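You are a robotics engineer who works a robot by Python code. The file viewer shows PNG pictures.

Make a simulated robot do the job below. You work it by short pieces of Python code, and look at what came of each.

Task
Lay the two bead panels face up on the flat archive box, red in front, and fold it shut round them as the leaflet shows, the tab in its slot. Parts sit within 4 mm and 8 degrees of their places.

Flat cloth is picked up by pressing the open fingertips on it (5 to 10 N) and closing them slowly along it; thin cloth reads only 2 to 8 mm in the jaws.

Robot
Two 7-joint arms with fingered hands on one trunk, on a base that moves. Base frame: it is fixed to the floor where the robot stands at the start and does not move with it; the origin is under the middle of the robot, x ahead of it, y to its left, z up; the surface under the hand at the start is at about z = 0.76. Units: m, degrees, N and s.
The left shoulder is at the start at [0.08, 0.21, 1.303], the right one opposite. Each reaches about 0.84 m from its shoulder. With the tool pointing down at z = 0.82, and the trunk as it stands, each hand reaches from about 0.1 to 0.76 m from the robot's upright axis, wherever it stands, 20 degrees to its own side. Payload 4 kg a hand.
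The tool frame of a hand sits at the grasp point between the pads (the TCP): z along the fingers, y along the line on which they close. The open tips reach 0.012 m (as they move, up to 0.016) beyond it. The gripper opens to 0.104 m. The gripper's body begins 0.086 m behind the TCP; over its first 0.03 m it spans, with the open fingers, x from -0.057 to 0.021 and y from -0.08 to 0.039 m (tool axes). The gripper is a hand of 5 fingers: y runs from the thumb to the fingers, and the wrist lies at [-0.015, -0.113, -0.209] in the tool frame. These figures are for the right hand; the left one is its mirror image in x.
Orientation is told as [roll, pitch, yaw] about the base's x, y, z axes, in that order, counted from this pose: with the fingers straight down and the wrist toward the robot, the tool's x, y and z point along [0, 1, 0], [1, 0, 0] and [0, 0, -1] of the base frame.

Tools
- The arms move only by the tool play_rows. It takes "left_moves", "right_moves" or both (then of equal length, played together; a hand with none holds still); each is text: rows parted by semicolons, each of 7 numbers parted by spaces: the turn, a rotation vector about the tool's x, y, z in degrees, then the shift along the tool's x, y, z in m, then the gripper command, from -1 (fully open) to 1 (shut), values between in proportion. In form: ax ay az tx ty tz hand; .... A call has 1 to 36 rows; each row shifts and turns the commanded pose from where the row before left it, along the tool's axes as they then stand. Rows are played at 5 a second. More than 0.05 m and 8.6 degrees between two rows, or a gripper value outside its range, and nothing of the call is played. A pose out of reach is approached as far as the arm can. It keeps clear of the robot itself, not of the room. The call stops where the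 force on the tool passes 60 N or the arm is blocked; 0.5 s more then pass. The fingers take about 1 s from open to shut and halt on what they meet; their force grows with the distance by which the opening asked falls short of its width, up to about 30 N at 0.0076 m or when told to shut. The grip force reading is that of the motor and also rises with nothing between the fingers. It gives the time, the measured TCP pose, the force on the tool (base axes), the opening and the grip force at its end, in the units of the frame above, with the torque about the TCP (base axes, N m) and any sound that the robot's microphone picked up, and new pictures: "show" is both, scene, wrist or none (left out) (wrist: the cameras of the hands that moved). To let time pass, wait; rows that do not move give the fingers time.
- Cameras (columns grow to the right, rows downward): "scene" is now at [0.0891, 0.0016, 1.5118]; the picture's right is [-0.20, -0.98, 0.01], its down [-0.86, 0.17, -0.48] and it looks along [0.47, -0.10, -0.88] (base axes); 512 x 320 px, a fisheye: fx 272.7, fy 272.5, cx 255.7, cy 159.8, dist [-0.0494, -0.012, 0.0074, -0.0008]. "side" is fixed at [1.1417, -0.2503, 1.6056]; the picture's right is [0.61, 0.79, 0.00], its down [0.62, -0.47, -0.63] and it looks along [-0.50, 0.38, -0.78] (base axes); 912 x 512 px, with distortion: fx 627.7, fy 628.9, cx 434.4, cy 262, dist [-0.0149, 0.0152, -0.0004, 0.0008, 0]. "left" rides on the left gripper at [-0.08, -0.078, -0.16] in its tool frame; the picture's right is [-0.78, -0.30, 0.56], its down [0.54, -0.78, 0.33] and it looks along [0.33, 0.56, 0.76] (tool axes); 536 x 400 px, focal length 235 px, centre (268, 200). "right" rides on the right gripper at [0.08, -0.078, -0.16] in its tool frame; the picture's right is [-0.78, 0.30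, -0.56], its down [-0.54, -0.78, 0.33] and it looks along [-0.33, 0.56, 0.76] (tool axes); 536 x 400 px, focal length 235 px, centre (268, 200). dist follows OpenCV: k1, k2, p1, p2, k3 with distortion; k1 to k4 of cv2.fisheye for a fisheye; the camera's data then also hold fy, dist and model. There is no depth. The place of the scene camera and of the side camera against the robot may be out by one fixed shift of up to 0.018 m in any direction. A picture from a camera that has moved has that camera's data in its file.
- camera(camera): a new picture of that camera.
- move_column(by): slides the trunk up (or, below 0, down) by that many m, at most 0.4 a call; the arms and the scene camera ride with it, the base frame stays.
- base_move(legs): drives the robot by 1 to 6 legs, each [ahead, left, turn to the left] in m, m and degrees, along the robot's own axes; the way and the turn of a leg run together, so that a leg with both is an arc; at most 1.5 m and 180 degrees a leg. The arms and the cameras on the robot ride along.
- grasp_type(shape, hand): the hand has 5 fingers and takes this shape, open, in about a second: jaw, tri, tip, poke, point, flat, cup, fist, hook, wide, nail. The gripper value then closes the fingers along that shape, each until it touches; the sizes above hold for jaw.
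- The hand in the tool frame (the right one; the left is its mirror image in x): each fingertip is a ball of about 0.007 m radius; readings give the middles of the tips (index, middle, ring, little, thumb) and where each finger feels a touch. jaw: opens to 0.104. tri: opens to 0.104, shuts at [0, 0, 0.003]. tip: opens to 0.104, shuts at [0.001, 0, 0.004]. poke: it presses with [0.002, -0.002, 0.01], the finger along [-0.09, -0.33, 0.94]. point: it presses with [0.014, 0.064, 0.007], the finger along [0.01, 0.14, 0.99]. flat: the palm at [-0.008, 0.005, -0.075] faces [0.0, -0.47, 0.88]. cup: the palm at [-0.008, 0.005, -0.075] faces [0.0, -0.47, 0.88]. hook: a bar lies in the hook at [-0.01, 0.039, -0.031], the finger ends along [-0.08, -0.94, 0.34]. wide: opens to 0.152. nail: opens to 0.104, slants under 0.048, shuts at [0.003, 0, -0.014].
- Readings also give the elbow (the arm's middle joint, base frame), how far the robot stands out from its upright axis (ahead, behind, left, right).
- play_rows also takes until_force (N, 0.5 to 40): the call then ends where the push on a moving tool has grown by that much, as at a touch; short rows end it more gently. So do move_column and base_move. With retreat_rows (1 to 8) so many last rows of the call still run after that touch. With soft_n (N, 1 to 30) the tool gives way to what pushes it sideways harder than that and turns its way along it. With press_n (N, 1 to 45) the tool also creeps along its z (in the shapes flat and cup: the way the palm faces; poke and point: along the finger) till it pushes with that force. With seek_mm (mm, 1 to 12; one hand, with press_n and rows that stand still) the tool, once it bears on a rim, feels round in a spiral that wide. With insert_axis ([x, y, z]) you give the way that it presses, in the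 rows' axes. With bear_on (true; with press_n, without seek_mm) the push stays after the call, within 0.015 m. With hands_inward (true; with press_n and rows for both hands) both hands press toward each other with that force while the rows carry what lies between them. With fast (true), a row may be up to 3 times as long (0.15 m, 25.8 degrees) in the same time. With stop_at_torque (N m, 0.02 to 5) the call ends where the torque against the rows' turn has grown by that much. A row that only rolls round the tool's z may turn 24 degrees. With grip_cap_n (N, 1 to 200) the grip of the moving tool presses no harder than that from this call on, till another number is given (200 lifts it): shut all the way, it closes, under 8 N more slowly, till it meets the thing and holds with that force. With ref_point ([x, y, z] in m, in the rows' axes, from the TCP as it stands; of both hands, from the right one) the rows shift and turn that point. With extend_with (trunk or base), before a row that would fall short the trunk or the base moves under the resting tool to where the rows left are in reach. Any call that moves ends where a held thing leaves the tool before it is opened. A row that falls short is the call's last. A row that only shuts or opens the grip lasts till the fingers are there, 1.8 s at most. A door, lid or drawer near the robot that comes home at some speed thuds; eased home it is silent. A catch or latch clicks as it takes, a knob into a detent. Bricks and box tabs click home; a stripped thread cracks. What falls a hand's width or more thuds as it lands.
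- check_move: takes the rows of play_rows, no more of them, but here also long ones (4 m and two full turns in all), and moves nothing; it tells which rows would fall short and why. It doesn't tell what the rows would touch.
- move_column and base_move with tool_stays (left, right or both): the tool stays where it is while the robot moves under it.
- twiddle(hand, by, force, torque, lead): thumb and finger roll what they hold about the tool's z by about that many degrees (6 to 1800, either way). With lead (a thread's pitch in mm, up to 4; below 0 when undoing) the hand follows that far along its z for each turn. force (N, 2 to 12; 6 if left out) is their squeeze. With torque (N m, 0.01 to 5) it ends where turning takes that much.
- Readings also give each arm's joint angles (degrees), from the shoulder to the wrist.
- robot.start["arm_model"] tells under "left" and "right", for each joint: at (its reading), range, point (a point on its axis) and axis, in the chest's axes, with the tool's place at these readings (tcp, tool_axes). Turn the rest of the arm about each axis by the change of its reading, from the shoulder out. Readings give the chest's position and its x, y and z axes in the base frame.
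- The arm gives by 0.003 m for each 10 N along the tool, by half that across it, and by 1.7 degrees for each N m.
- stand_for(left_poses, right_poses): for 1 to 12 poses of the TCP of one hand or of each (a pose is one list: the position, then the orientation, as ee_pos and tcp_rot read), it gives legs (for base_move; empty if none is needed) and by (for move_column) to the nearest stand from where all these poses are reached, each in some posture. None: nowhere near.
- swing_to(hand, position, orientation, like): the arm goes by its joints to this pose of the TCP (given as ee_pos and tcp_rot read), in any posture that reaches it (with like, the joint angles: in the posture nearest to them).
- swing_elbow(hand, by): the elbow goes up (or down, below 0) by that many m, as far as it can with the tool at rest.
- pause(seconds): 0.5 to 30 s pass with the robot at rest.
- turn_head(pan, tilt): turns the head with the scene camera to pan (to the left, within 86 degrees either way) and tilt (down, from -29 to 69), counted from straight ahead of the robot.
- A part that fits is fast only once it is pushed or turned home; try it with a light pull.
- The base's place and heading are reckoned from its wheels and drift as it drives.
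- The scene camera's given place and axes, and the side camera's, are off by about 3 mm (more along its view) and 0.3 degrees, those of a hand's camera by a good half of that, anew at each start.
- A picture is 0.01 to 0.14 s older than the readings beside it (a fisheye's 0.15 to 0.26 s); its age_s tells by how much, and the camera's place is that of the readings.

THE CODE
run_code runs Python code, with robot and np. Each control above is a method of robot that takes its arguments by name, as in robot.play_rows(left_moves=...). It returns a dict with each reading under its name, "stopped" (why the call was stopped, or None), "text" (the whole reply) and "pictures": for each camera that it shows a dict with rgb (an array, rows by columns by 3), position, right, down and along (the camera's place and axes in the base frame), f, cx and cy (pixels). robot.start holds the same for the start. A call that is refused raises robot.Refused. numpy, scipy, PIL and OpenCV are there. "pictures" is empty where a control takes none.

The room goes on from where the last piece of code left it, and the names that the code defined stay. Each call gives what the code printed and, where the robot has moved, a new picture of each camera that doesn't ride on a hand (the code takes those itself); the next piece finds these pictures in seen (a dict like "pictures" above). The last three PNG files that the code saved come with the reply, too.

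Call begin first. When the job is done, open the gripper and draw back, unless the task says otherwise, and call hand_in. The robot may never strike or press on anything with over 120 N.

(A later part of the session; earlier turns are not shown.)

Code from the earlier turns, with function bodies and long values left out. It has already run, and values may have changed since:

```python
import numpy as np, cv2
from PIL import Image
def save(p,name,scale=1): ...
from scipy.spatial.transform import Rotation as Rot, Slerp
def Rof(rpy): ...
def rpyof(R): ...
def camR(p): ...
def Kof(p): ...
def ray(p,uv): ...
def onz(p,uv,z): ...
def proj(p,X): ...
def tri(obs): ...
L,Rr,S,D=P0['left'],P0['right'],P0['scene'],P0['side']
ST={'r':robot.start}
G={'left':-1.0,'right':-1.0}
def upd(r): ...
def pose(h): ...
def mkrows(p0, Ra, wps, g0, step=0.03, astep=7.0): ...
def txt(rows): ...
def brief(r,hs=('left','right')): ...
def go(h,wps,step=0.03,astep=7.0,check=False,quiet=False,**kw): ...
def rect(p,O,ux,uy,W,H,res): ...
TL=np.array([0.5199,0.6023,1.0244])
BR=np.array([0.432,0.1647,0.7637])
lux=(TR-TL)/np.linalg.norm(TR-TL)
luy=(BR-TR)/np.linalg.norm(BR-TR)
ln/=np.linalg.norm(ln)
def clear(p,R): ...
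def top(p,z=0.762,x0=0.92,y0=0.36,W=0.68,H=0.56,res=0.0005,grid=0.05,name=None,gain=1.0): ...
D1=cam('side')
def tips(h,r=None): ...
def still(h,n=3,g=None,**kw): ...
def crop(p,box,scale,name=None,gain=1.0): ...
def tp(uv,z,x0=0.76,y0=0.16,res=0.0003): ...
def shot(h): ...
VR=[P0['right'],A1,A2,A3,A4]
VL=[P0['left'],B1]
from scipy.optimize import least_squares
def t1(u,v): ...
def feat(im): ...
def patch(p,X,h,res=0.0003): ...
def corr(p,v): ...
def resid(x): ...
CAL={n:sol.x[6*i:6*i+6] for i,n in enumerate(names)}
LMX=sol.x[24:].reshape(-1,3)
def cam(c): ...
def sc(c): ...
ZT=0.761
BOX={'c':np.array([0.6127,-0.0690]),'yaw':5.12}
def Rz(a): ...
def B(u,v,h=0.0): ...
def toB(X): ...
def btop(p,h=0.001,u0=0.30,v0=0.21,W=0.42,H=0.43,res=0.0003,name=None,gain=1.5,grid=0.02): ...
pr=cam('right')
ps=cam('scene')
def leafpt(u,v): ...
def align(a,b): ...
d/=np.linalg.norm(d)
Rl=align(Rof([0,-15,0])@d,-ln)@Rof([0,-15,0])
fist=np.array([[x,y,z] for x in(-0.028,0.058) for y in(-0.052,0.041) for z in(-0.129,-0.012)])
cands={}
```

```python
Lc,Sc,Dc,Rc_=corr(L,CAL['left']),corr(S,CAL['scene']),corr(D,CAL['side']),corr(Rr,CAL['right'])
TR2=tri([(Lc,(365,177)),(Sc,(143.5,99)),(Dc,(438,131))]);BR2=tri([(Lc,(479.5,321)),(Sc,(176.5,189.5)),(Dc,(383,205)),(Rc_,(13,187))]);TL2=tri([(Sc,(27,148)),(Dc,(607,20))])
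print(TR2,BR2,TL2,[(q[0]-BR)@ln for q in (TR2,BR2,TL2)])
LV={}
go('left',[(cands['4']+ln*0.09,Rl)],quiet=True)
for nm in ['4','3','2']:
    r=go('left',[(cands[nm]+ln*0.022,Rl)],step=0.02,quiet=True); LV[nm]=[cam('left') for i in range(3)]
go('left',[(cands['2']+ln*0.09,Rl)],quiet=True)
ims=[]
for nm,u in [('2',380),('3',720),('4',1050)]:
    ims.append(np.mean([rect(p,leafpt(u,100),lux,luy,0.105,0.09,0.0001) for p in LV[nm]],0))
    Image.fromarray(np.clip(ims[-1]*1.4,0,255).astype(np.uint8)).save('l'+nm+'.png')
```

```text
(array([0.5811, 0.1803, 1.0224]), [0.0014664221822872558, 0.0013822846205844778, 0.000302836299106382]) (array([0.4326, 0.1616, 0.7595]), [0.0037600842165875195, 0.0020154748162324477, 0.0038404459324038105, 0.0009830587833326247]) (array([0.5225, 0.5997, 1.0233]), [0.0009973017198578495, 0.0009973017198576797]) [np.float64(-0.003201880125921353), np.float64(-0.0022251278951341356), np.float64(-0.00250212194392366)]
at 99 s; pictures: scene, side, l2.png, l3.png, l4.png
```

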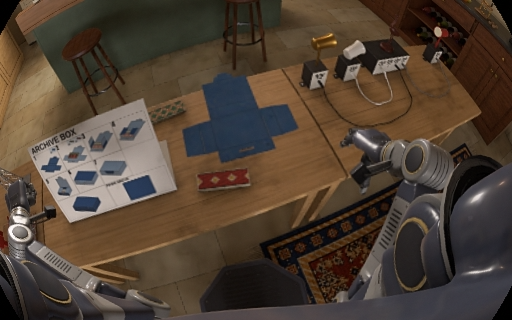

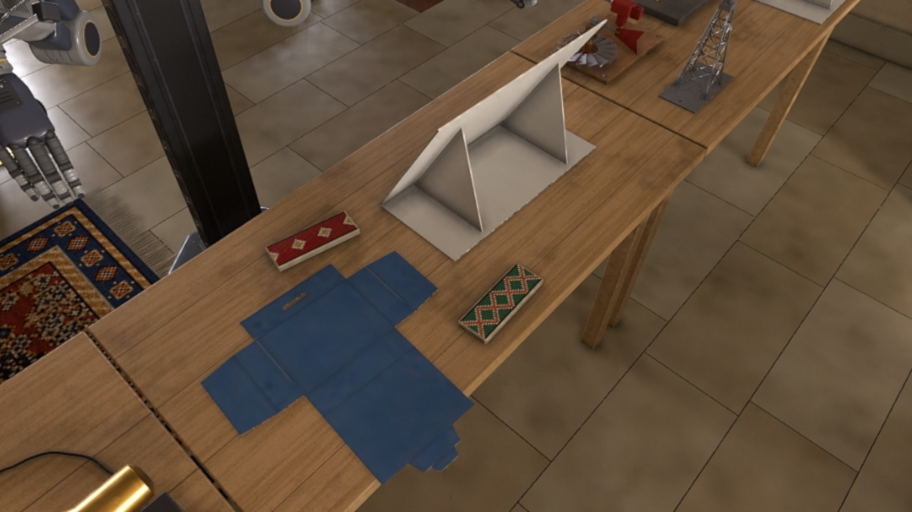

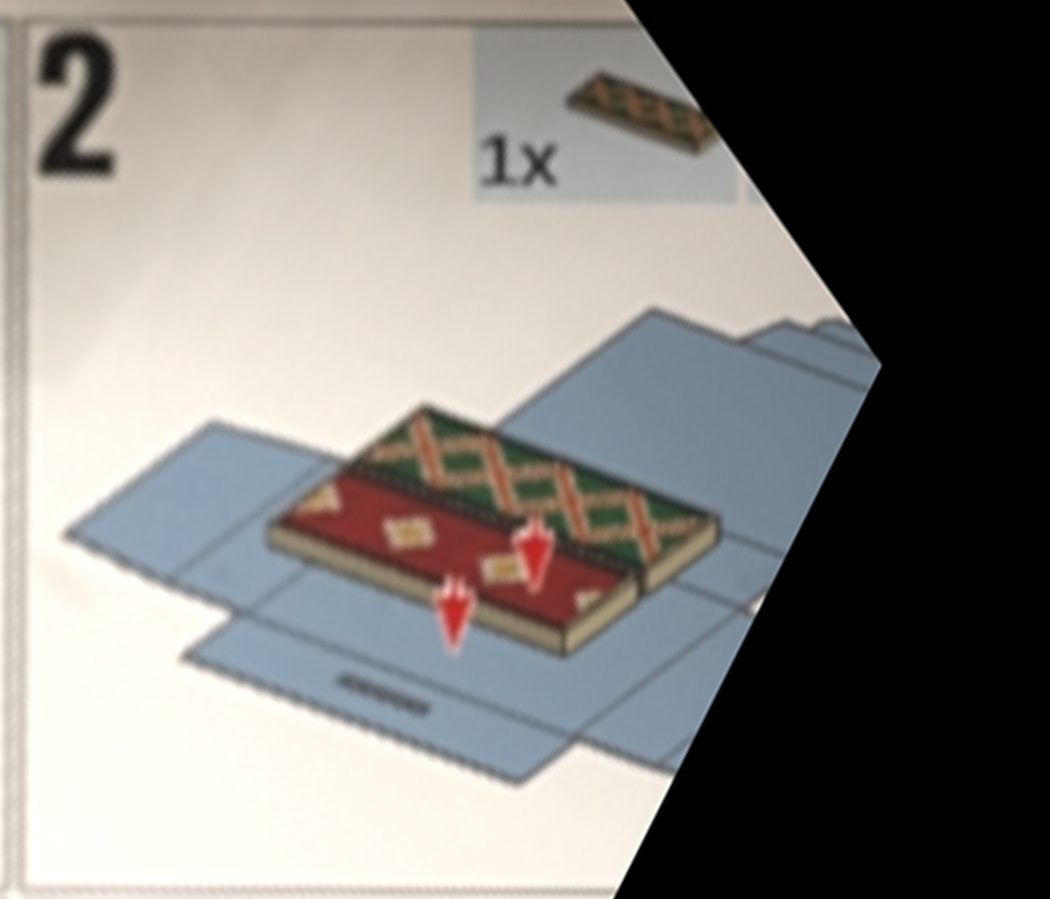

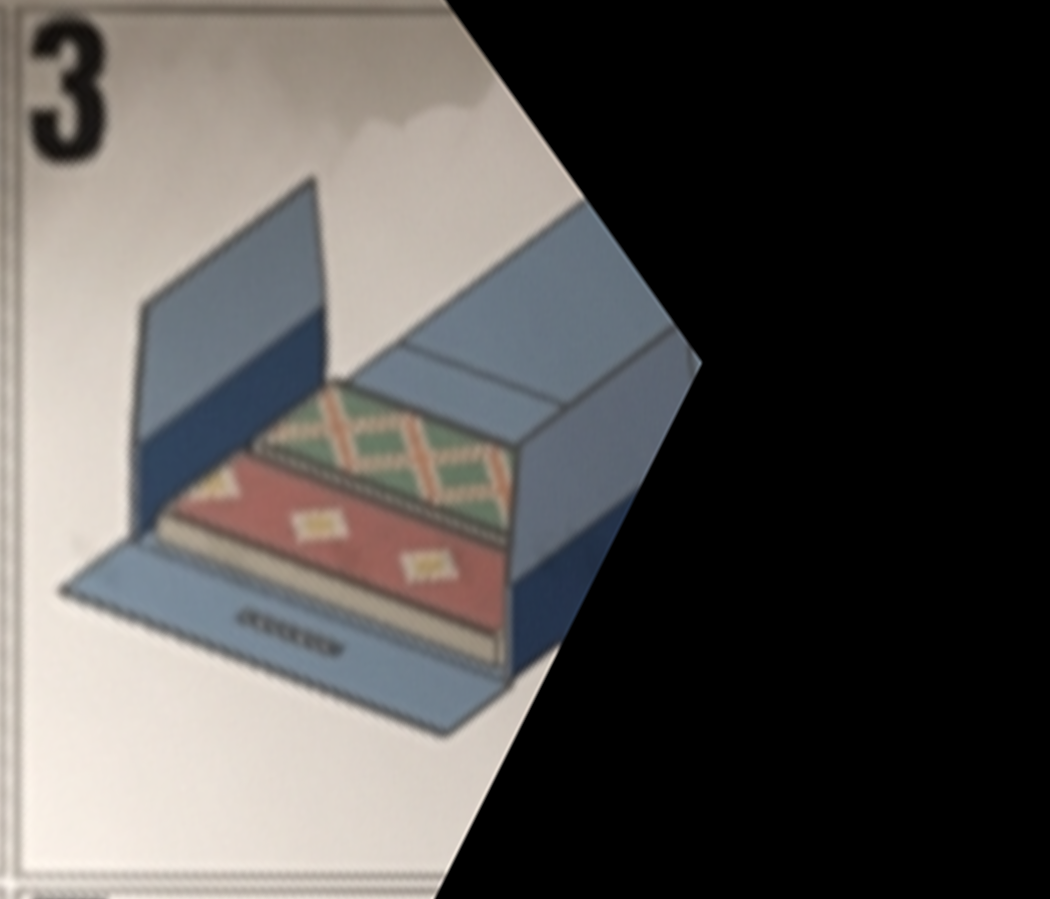

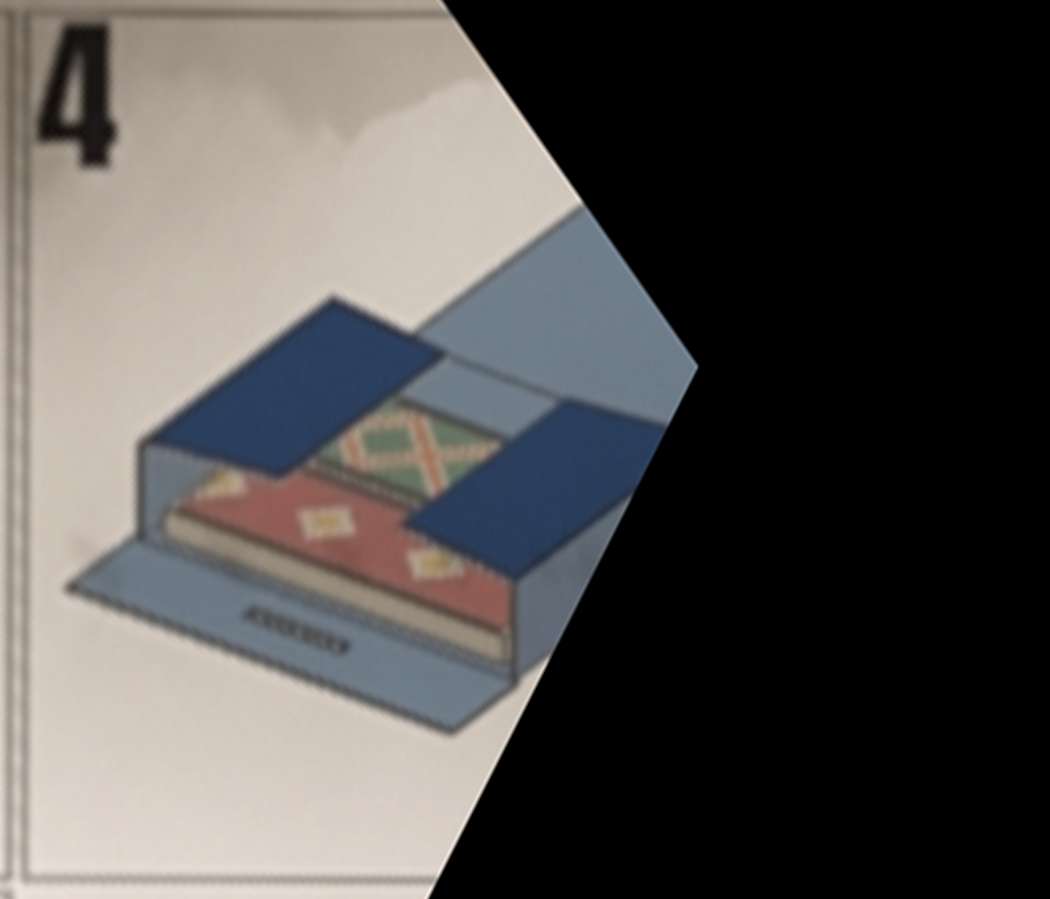

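```python
go('left',[([0.27,0.36,1.03],Rof([0,0,0])),([0.24,0.24,1.05],Rof([0,0,0]))],quiet=True)
print('leg',onz(ps,(738/2.5,568/2.5),0),onz(ps,(779/2.5,551/2.5),0),onz(ps,(340/2.5,697/2.5),0))
gc=np.array([0.738,0.189]);gy=12.05
gp=gc+Rz(gy)[:2,:2]@np.array([0,-0.04])
print(gp)
print(robot.stand_for(right_poses=[[gp[0],gp[1],0.775,0,0,gy],[gp[0],gp[1],0.84,0,0,gy],[0.65,-0.11,0.775,0,0,5],[0.434,0.0125,0.775,0,0,-3]])['text'])
print(ST['r']['text'])
```

```text
leg [ 0.4058 -0.3205  0.    ] [ 0.4231 -0.4258  0.    ] [0.2489 0.6591 0.    ]
[0.7464 0.1499]
legs: [[0.225, 0.075, 0.0]]
by: -0.1
t: 101.8
left_ee_pos: [0.2608, 0.3165, 1.0373]
left_tcp_rot: [0.2, -0.2, 0.4]
left_wrist_force: [0.6, -0.6, 0.0]
left_moment: [-0.01, -0.01, -0.03]
left_width: 0.0
left_grasp_force: 0.2
left_shape: fist
left_fingertips: [[-0.0045, -0.0048, -0.0577], [0.0104, -0.0077, -0.0563], [0.0246, -0.0103, -0.0631], [0.0369, -0.011, -0.0665], [-0.02, 0.017, -0.02]]
left_joint angles: [46.4, -5.5, 7.1, 144.3, 30.8, -111.0, -34.7]
left_elbow: [0.0463, 0.1742, 1.0088]
left hand out of reach, approached as far as the arm can: row 10 (row 10: the arm would meet the robot's body; short by 0.007 m and 0.0 degrees)
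right_ee_pos: [0.3002, -0.2798, 0.9988]
right_tcp_rot: [0.2, 0.4, 0.0]
right_wrist_force: [0.0, 0.1, 0.8]
right_moment: [0.0, -0.02, 0.01]
right_width: 0.1012
right_grasp_force: 0.0
right_shape: jaw
right_fingertips: [[0.005, 0.0586, 0.0029], [-0.0114, 0.059, 0.0044], [-0.0274, 0.0598, 0.0004], [-0.0437, 0.0574, -0.0184], [0.0004, -0.0594, 0.0011]]
right_joint angles: [13.6, -12.5, 23.1, 136.5, 25.3, -93.4, -26.0]
right_elbow: [-0.0005, -0.1817, 1.0163]
left joints allow a turn about the tool's z of: [0.0, 0.0]
trunk travel left (down, up): [-0.679, 0.161]
robot x, y, heading: [0.0007, -0.0017, -0.0]
stands out: [0.377, 0.272, 0.38, 0.343]
chest position: [-0.0121, 0.0137, 1.3049]
chest axes: [[1.0, 0.0001, 0.0095], [0.0, 0.9999, -0.0103], [-0.0095, 0.0103, 0.9999]]
head pan, tilt: [-11.6, 62.1]
at 102 s; pictures: scene, side
```

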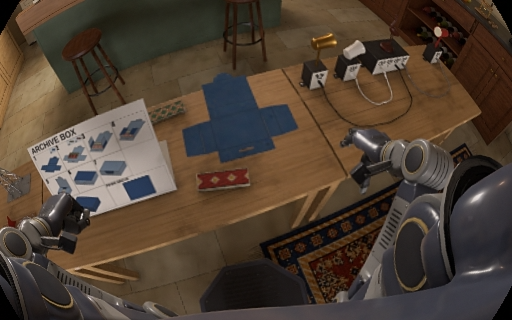

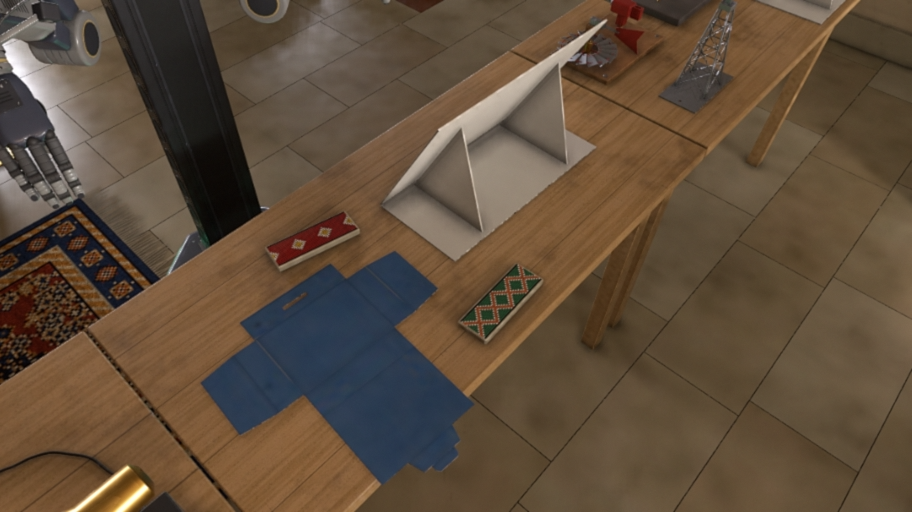

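```python
def rel(pz,stand):
    x,y,h=stand; r=ST['r']['robot x, y, heading']
    q=Rz(-h)@(np.array(pz[:3])-[x,y,0]); q=Rz(r[2])@q+[r[0],r[1],0]
    return list(map(float,q))+list(map(float,rpyof(Rz(r[2]-h)@Rof(pz[3:]))))
PP=[[gp[0],gp[1],0.775,0,0,gy],[gp[0],gp[1],0.84,0,0,gy],[0.65,-0.11,0.775,0,0,5],[0.434,0.0125,0.775,0,0,-3]]
for s in [(0.12,0.03,25),(0.13,0.0,30),(0.15,0.0,25),(0.10,0.03,35)]:
    print(s,robot.stand_for(right_poses=[rel(p,s) for p in PP])['text'].replace('\n',' '))
for uv in [(205,243),(225,240),(260,212)]: print([onz(Dc,uv,z) for z in (0.25,0.35,0.45)])
```

```text
(0.12, 0.03, 25) legs: [] by: -0.1
(0.13, 0.0, 30) legs: [] by: -0.1
(0.15, 0.0, 25) legs: [] by: -0.1
(0.1, 0.03, 35) legs: [] by: -0.1
[array([-0.1812, -0.0695,  0.25  ]), array([-0.0832, -0.0836,  0.35  ]), array([ 0.0147, -0.0976,  0.45  ])]
[array([-0.1568, -0.0189,  0.25  ]), array([-0.0606, -0.0367,  0.35  ]), array([ 0.0356, -0.0544,  0.45  ])]
[array([-0.1951,  0.1129,  0.25  ]), array([-0.0961,  0.0854,  0.35  ]), array([0.0029, 0.058 , 0.45  ])]
at 102 s; pictures: scene, side
```

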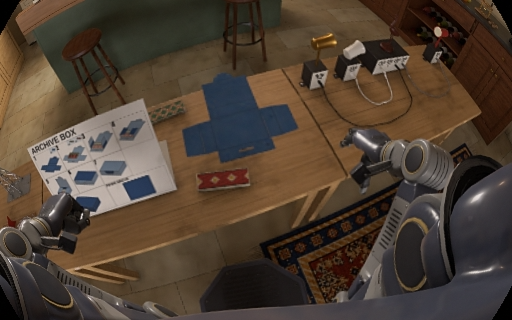

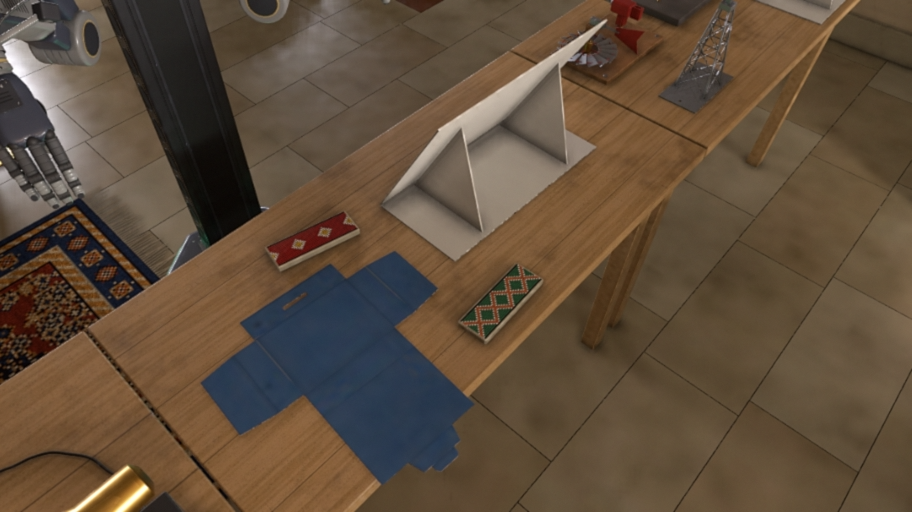

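```python
r=upd(robot.base_move(legs=[[0.14,0.0,0],[0,0,25]])); brief(r); print(r['robot x, y, heading'])
r=upd(robot.move_column(by=-0.07)); brief(r); print(r['chest position'],r['left_elbow'],r['right_elbow'])
r=upd(robot.turn_head(pan=-25,tilt=60))
```

```text
t 104.8 stopped: None
  left [0.2494, 0.3988, 1.0344] [-0.4, 0.5, 25.4] F [-0.5, -1.1, -0.3] M [0.01, 0.05, 0.01] w 0.0 gf 0.0
  right [0.5363, -0.1264, 0.9994] [0.1, 0.4, 24.9] F [-0.7, -0.3, -0.2] M [0.02, 0.02, 0.04] w 0.1012 gf 0.1
[0.142, -0.0016, 25.1]
t 106.1 stopped: the arm was blocked (arm near the robot's body); the commanded pose is now the measured one
  left [0.2503, 0.3989, 0.9827] [-0.4, 0.6, 25.3] F [0.7, 0.0, 0.0] M [0.05, -0.02, -0.01] w 0.0 gf 0.1
  right [0.5343, -0.127, 0.9473] [0.1, 0.3, 24.9] F [1.3, 0.2, 0.5] M [-0.02, 0.01, 0.02] w 0.1012 gf 0.0
  >> stops so far: 1
  >> stopped: the arm was blocked (arm near the robot's body); the commanded pose is now the measured one
[0.1504, 0.0174, 1.2587] [0.1157, 0.1583, 0.9631] [0.1917, -0.1648, 0.9776]
at 107 s; pictures: scene, side
```

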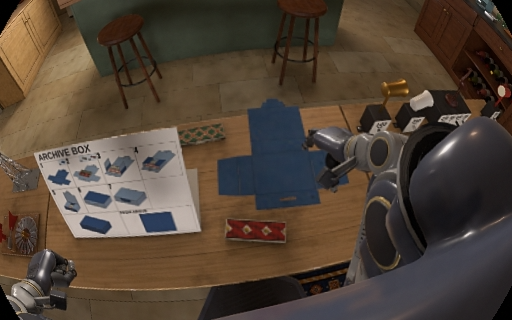

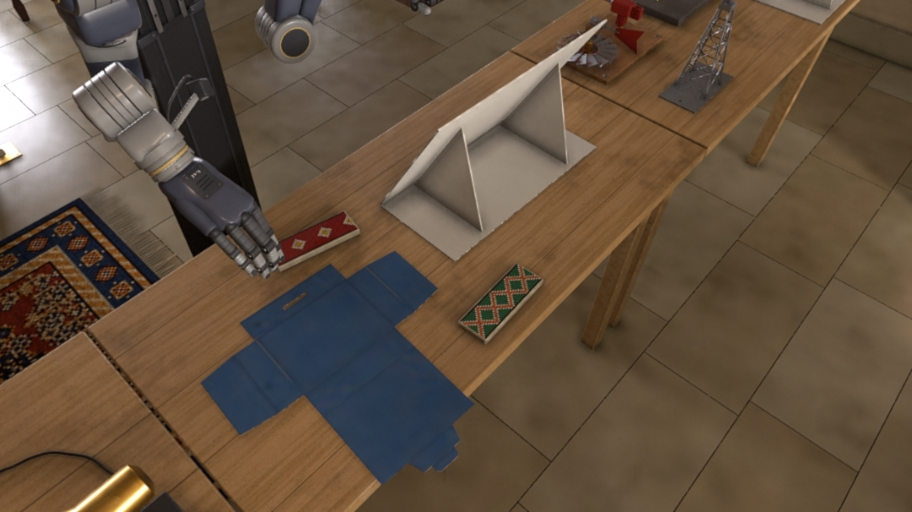

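```python
r=upd(robot.swing_elbow(hand='left',by=0.04)); print(r['stopped'],r['left_elbow'],r['left_joint angles'])
go('left',[([0.27,0.40,0.96],Rof([0,0,25]))])
go('right',[([0.56,-0.14,0.93],Rof([10,10,5]))])
p1=cam('right')
def regLM(p,ref,Xs,h=0.012,srch=0.03,thr=0.9):
    a=[];b=[]
    for X in Xs:
        T=feat(patch(ref,X,h)); im=patch(p,X,h+srch)
        m=cv2.matchTemplate(feat(im),T,cv2.TM_CCOEFF_NORMED); _,s,_,l=cv2.minMaxLoc(m)
        c=(np.array(m.shape[::-1])-1)/2; d=(np.array(l)-c)*0.0003
        sub=im[l[1]:l[1]+T.shape[0],l[0]:l[0]+T.shape[1]]
        if s>thr and sub.sum(2).min()>0: a.append(X[:2]); b.append(X[:2]+[-d[1],-d[0]])
    a=np.array(a);b=np.array(b)
    f=lambda x:((a@Rz(x[2])[:2,:2].T+x[:2])-b).ravel()
    s=least_squares(f,np.zeros(3),loss='soft_l1',f_scale=0.0005)
    print(len(a),s.x,np.abs(s.fun).max(),np.median(np.abs(s.fun)))
    return s.x
DS=corr(D1,CAL['side'])
dr=regLM(p1,DS,LMX[:12])
```

```text
None [-0.0367, 0.1907, 1.0064] [-19.8, -31.6, 68.1, 145.3, 49.0, -91.0, -16.7]
t 110.3 stopped: None
  left [0.2708, 0.3985, 0.9613] [-0.4, 0.2, 25.2] F [-0.2, 0.4, 0.6] M [0.04, 0.02, -0.01] w 0.0 gf 0.0
  >> left joints allow a turn about the tool's z of: [150.0, 0.0]
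  >> stops so far: 1
t 112.3 stopped: None
  right [0.5578, -0.1408, 0.9311] [10.1, 9.7, 5.1] F [-0.5, -0.7, -0.4] M [0.02, 0.02, 0.03] w 0.1012 gf 0.1
  >> right joints allow a turn about the tool's z of: [50.0, -40.0]
  >> stops so far: 1
11 [ 0.0016 -0.0007  0.092 ] 0.03205961278882763 0.0004940713390119283
at 112 s; pictures: scene, side
```

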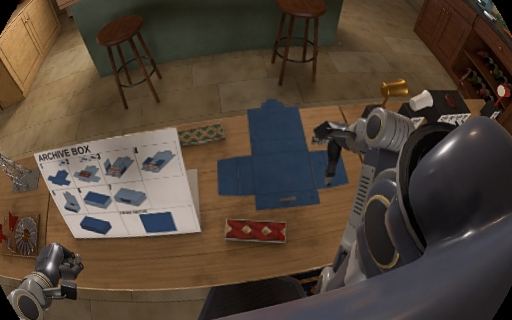

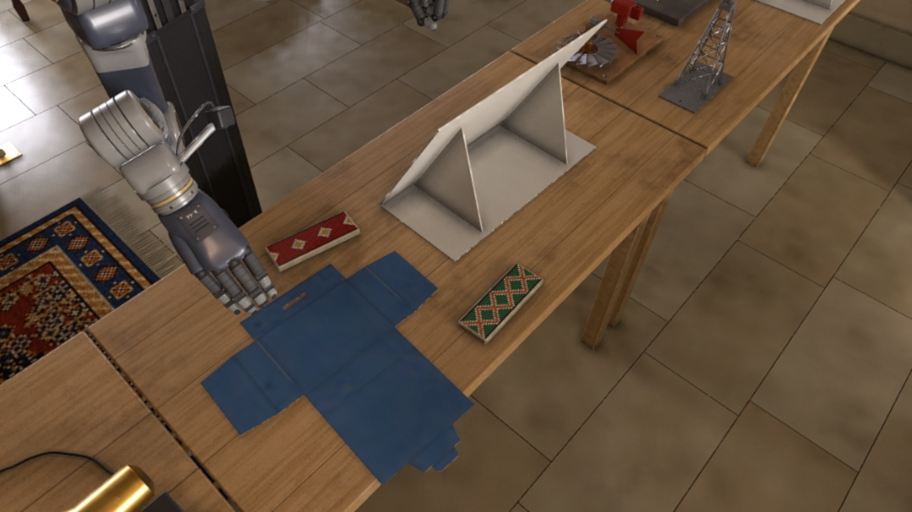

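```python
def applydrift(dr):
    BOX['c']=Rz(dr[2])[:2,:2]@BOX['c']+dr[:2]; BOX['yaw']+=dr[2]
applydrift(dr); print(BOX)
w=[([0.72,-0.02,0.85],Rof([0,0,gy]),-0.6),([0.755,0.09,0.81],Rof([0,0,gy]))]
go('right',w+[([gp[0],gp[1],0.80],None),([gp[0],gp[1],0.772],None)],check=True)
r=go('right',w,step=0.02); print(r['right_elbow'],r['right_joint angles'])
p1=cam('right'); top(p1,z=0.773,x0=0.84,y0=0.32,W=0.3,H=0.24,res=0.0003,name='a.png',gain=1.4); save(p1,'b.png',2)
```

```text
{'c': array([ 0.6153, -0.0686]), 'yaw': np.float64(5.212030002725336)}
every row is in reach
right fingertips at the last pose, as now bent (base frame): [[0.803, 0.167, 0.768], [0.807, 0.15, 0.767], [0.811, 0.134, 0.771], [0.811, 0.119, 0.79], [0.688, 0.137, 0.77]]
t 116.4 stopped: None
  right [0.7559, 0.0877, 0.8097] [0.0, 0.3, 12.1] F [0.7, -0.3, -0.1] M [0.02, 0.02, 0.0] w 0.0832 gf 0.0
  >> right joints allow a turn about the tool's z of: [90.0, -110.0]
  >> stops so far: 1
[0.3833, -0.1074, 0.9734] [-6.7, 21.8, 3.0, 73.9, -12.0, -60.0, 19.2]
at 116 s; pictures: scene, side, a.png, b.png
```

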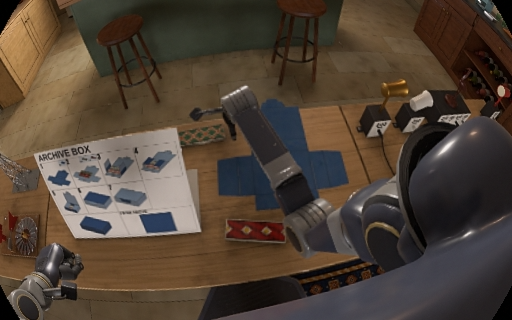

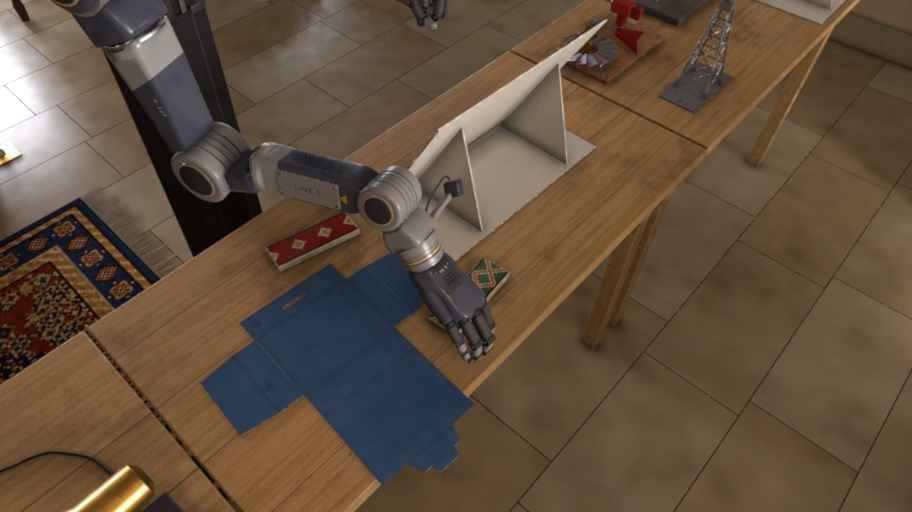

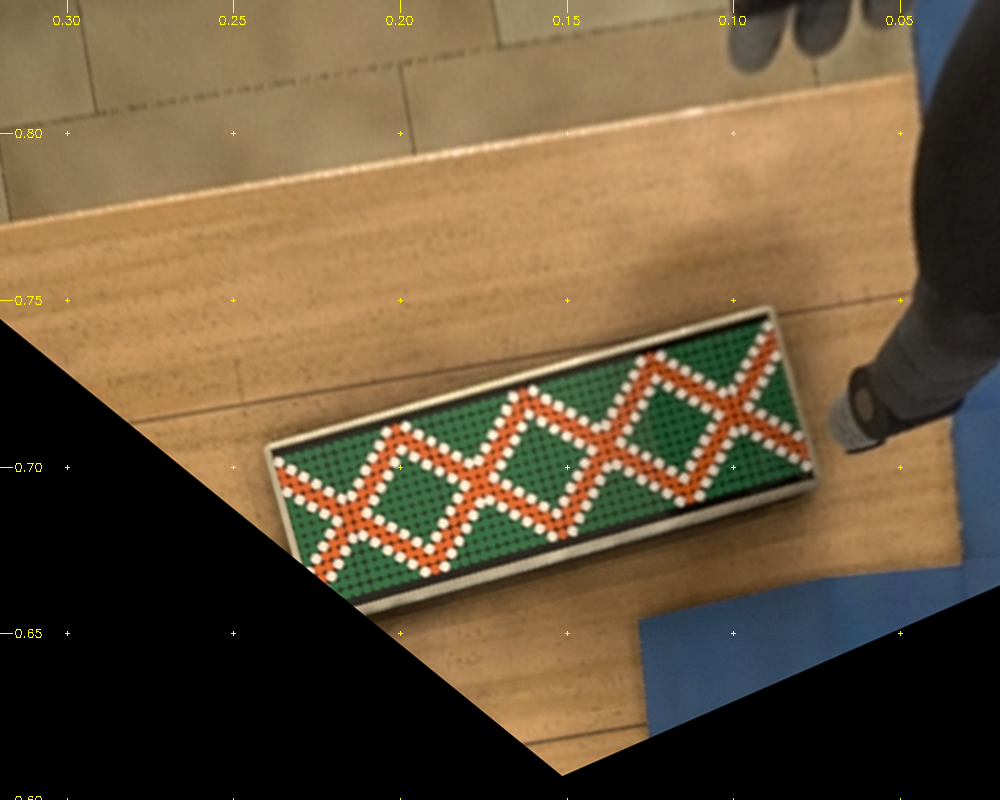

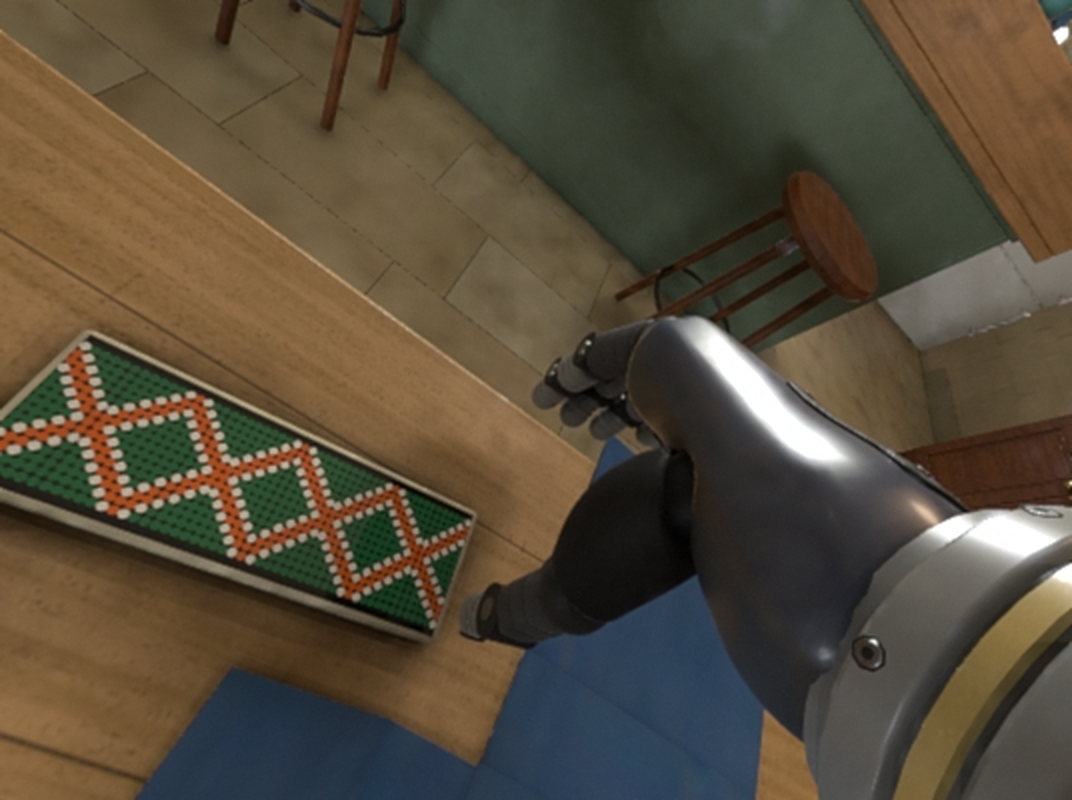

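```python
gc=np.array([0.7026,0.158]);gy=15.5
gp=gc+Rz(gy)[:2,:2]@np.array([0,-0.035])
r=go('right',[([gp[0],gp[1],0.80],Rof([0,0,gy]),-0.5)],step=0.01,until_force=3)
p1=cam('right'); top(p1,z=0.773,x0=0.84,y0=0.32,W=0.3,H=0.24,res=0.0003,name='a.png',gain=1.4)
print(tips('right'))
```

```text
t 119.9 stopped: None
  right [0.711, 0.126, 0.8001] [0.2, 0.2, 15.3] F [0.6, -0.4, -0.4] M [0.02, 0.02, 0.03] w 0.0765 gf 0.0
  >> right joints allow a turn about the tool's z of: [100.0, -120.0]
  >> stops so far: 1
[[0.754  0.1439 0.7965]
 [0.7579 0.1271 0.7959]
 [0.7635 0.1117 0.8001]
 [0.7644 0.0962 0.8124]
 [0.6656 0.1136 0.7975]]
at 120 s; pictures: scene, side, a.png
```

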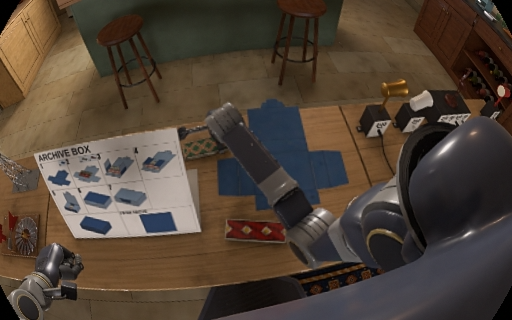

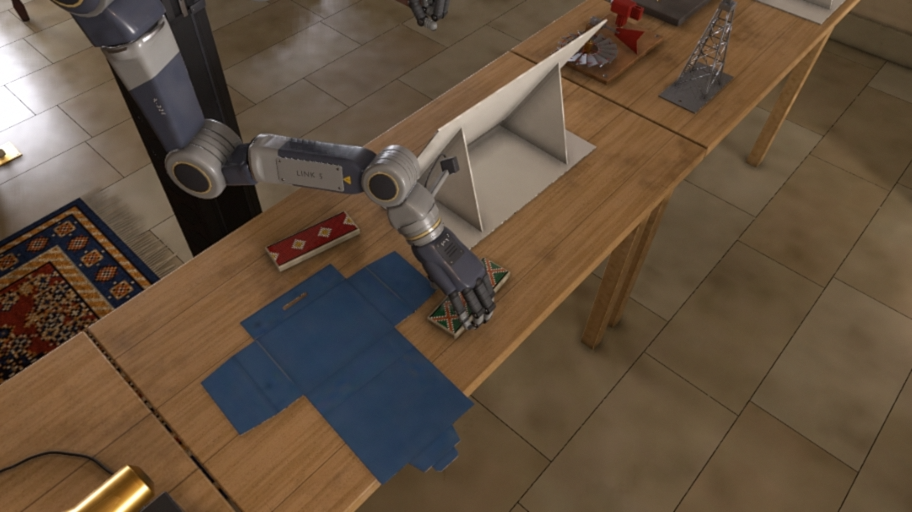

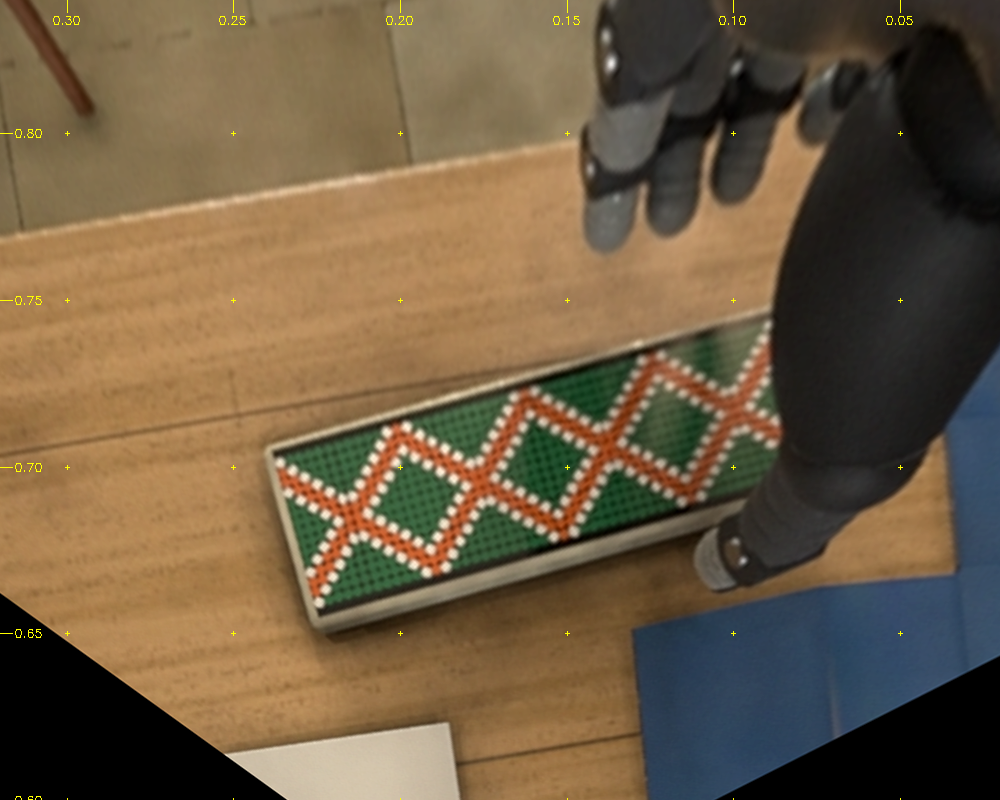

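```python
r=go('right',[([gp[0],gp[1],0.7738],Rof([0,0,gy]),-0.5)],step=0.005,until_force=4)
print(tips('right'))
G['right']=0.0
r=upd(robot.play_rows(right_moves='0 0 0 0 0 0 -0.35;0 0 0 0 0 0 -0.25;0 0 0 0 0 0 -0.15;0 0 0 0 0 0 -0.05;0 0 0 0 0 0 0.15;0 0 0 0 0 0 0.15;0 0 0 0 0 0 0.15',grip_cap_n=14)); G['right']=0.15
brief(r,('right',)); print(tips('right'))
p,R=pose('right')
r=go('right',[(p+[0,0,0.016],R)],step=0.004)
p1=cam('right'); save(p1,'b.png',2)
```

```text
t 121.6 stopped: None
  right [0.7131, 0.1238, 0.773] [0.0, -0.3, 15.4] F [0.9, -0.3, 0.2] M [0.0, 0.02, -0.04] w 0.0765 gf 0.1
  >> right joints allow a turn about the tool's z of: [90.0, -110.0]
  >> stops so far: 1
[[0.7561 0.1418 0.7697]
 [0.7601 0.125  0.7692]
 [0.7657 0.1095 0.7735]
 [0.7664 0.0941 0.7858]
 [0.6677 0.1113 0.77  ]]
t 124.0 stopped: None
  right [0.713, 0.1239, 0.7731] [0.0, -0.3, 15.4] F [-0.8, 0.8, -0.3] M [-0.01, -0.02, -0.02] w 0.0517 gf 13.5
  >> left_mean force: [-0.06, -0.06, 0.11]
  >> right_mean force: [0.16, -0.15, 0.08]
  >> right_touch: [[0.0058, 0.03, 0.0039], [-0.0107, 0.0314, 0.0038], [-0.0282, 0.03, 0.0006], -, [0.0009, -0.0265, 0.0035]]
  >> right joints allow a turn about the tool's z of: [90.0, -110.0]
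  >> stops so far: 1
[[0.7447 0.1384 0.7701]
 [0.7493 0.1225 0.7693]
 [0.7542 0.1063 0.7736]
 [0.7565 0.0921 0.7855]
 [0.6816 0.1155 0.7698]]
t 125.2 stopped: None
  right [0.7125, 0.1243, 0.7886] [0.0, -0.3, 15.4] F [0.4, -0.8, -0.3] M [-0.02, -0.01, 0.01] w 0.0518 gf 14.6
  >> right_touch: [[0.0055, 0.03, 0.0032], [-0.0105, 0.0306, 0.0042], [-0.0273, 0.0292, -0.0003], -, [0.002, -0.0275, 0.0027]]
  >> right joints allow a turn about the tool's z of: [90.0, -120.0]
  >> stops so far: 1
at 125 s; pictures: scene, side, b.png
```

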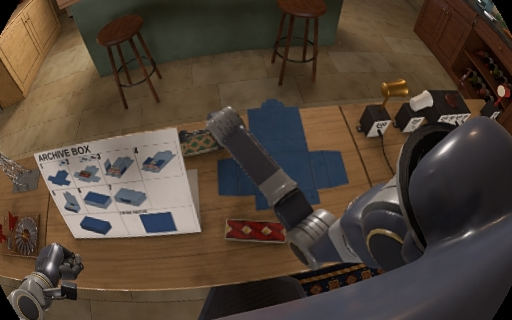

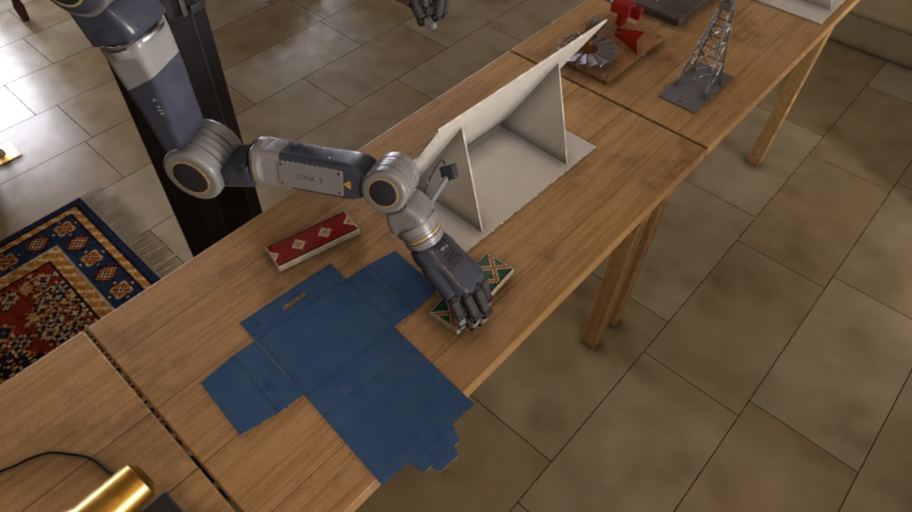

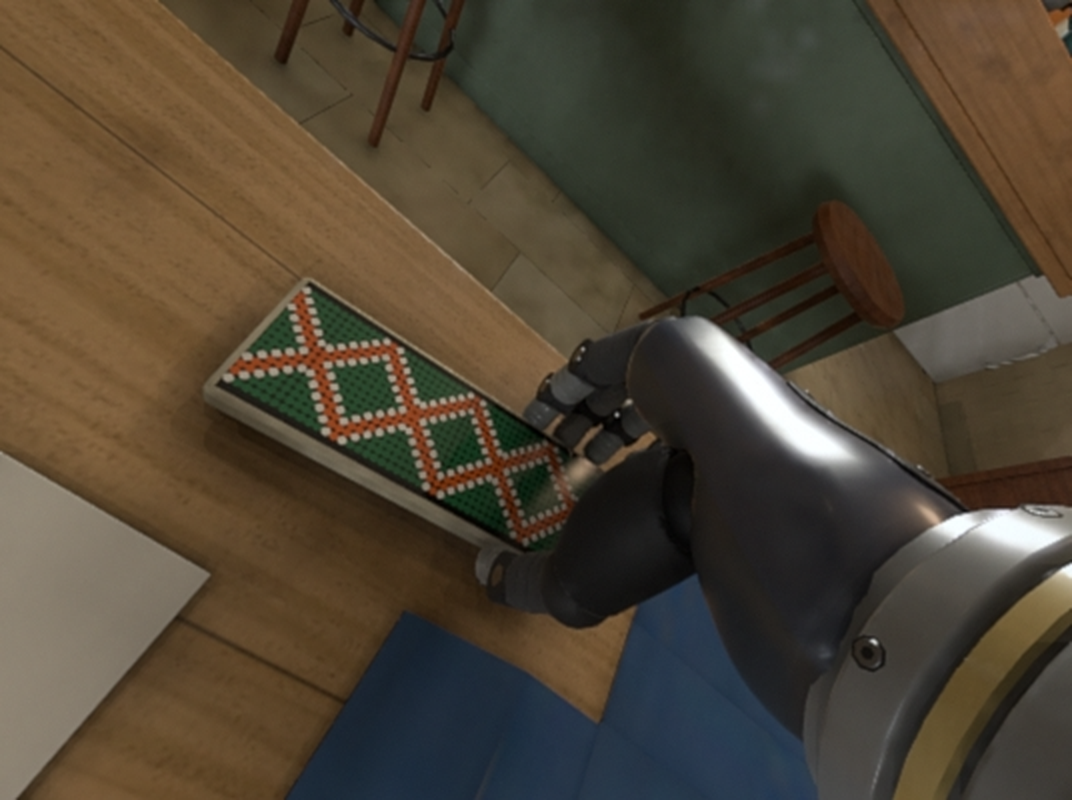

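```python
G_REF=p1
r=go('right',[(p+[0,-0.03,0.03],R),(B(0.0305,-0.035,0.035),Rof([0,0,BOX['yaw']]))],step=0.015)
r=go('right',[(B(0.0305,-0.035,0.018),Rof([0,0,BOX['yaw']]))],step=0.005)
p1=cam('right')
hh=pose('right')[0][2]-0.7731+0.012
kw=dict(u0=0.13,v0=0.16,W=0.28,H=0.26,res=0.0002,grid=0.01)
btop(p1,h=hh,name='a.png',**kw); btop(p1,h=0.001,name='b.png',**kw)
```

```text
t 129.1 stopped: None
  right [0.6481, -0.1002, 0.7982] [-0.2, 0.0, 5.1] F [0.5, 0.1, -1.0] M [-0.03, -0.01, -0.04] w 0.0518 gf 13.8
  >> right_touch: [[0.0057, 0.0297, 0.005], [-0.0109, 0.0298, 0.004], [-0.0272, 0.0306, -0.0005], -, [0.0, -0.0275, 0.003]]
  >> right joints allow a turn about the tool's z of: [190.0, -210.0]
  >> stops so far: 1
t 130.3 stopped: None
  right [0.6508, -0.1008, 0.7791] [0.1, -0.1, 5.7] F [1.1, 0.3, -0.8] M [-0.03, 0.02, 0.0] w 0.0514 gf 13.3
  >> right_touch: [[0.0055, 0.0295, 0.0044], [-0.0107, 0.0303, 0.0041], [-0.0267, 0.0305, -0.0002], -, [-0.0006, -0.0274, 0.0029]]
  >> right joints allow a turn about the tool's z of: [190.0, -200.0]
  >> stops so far: 1
at 130 s; pictures: scene, side, a.png, b.png
```

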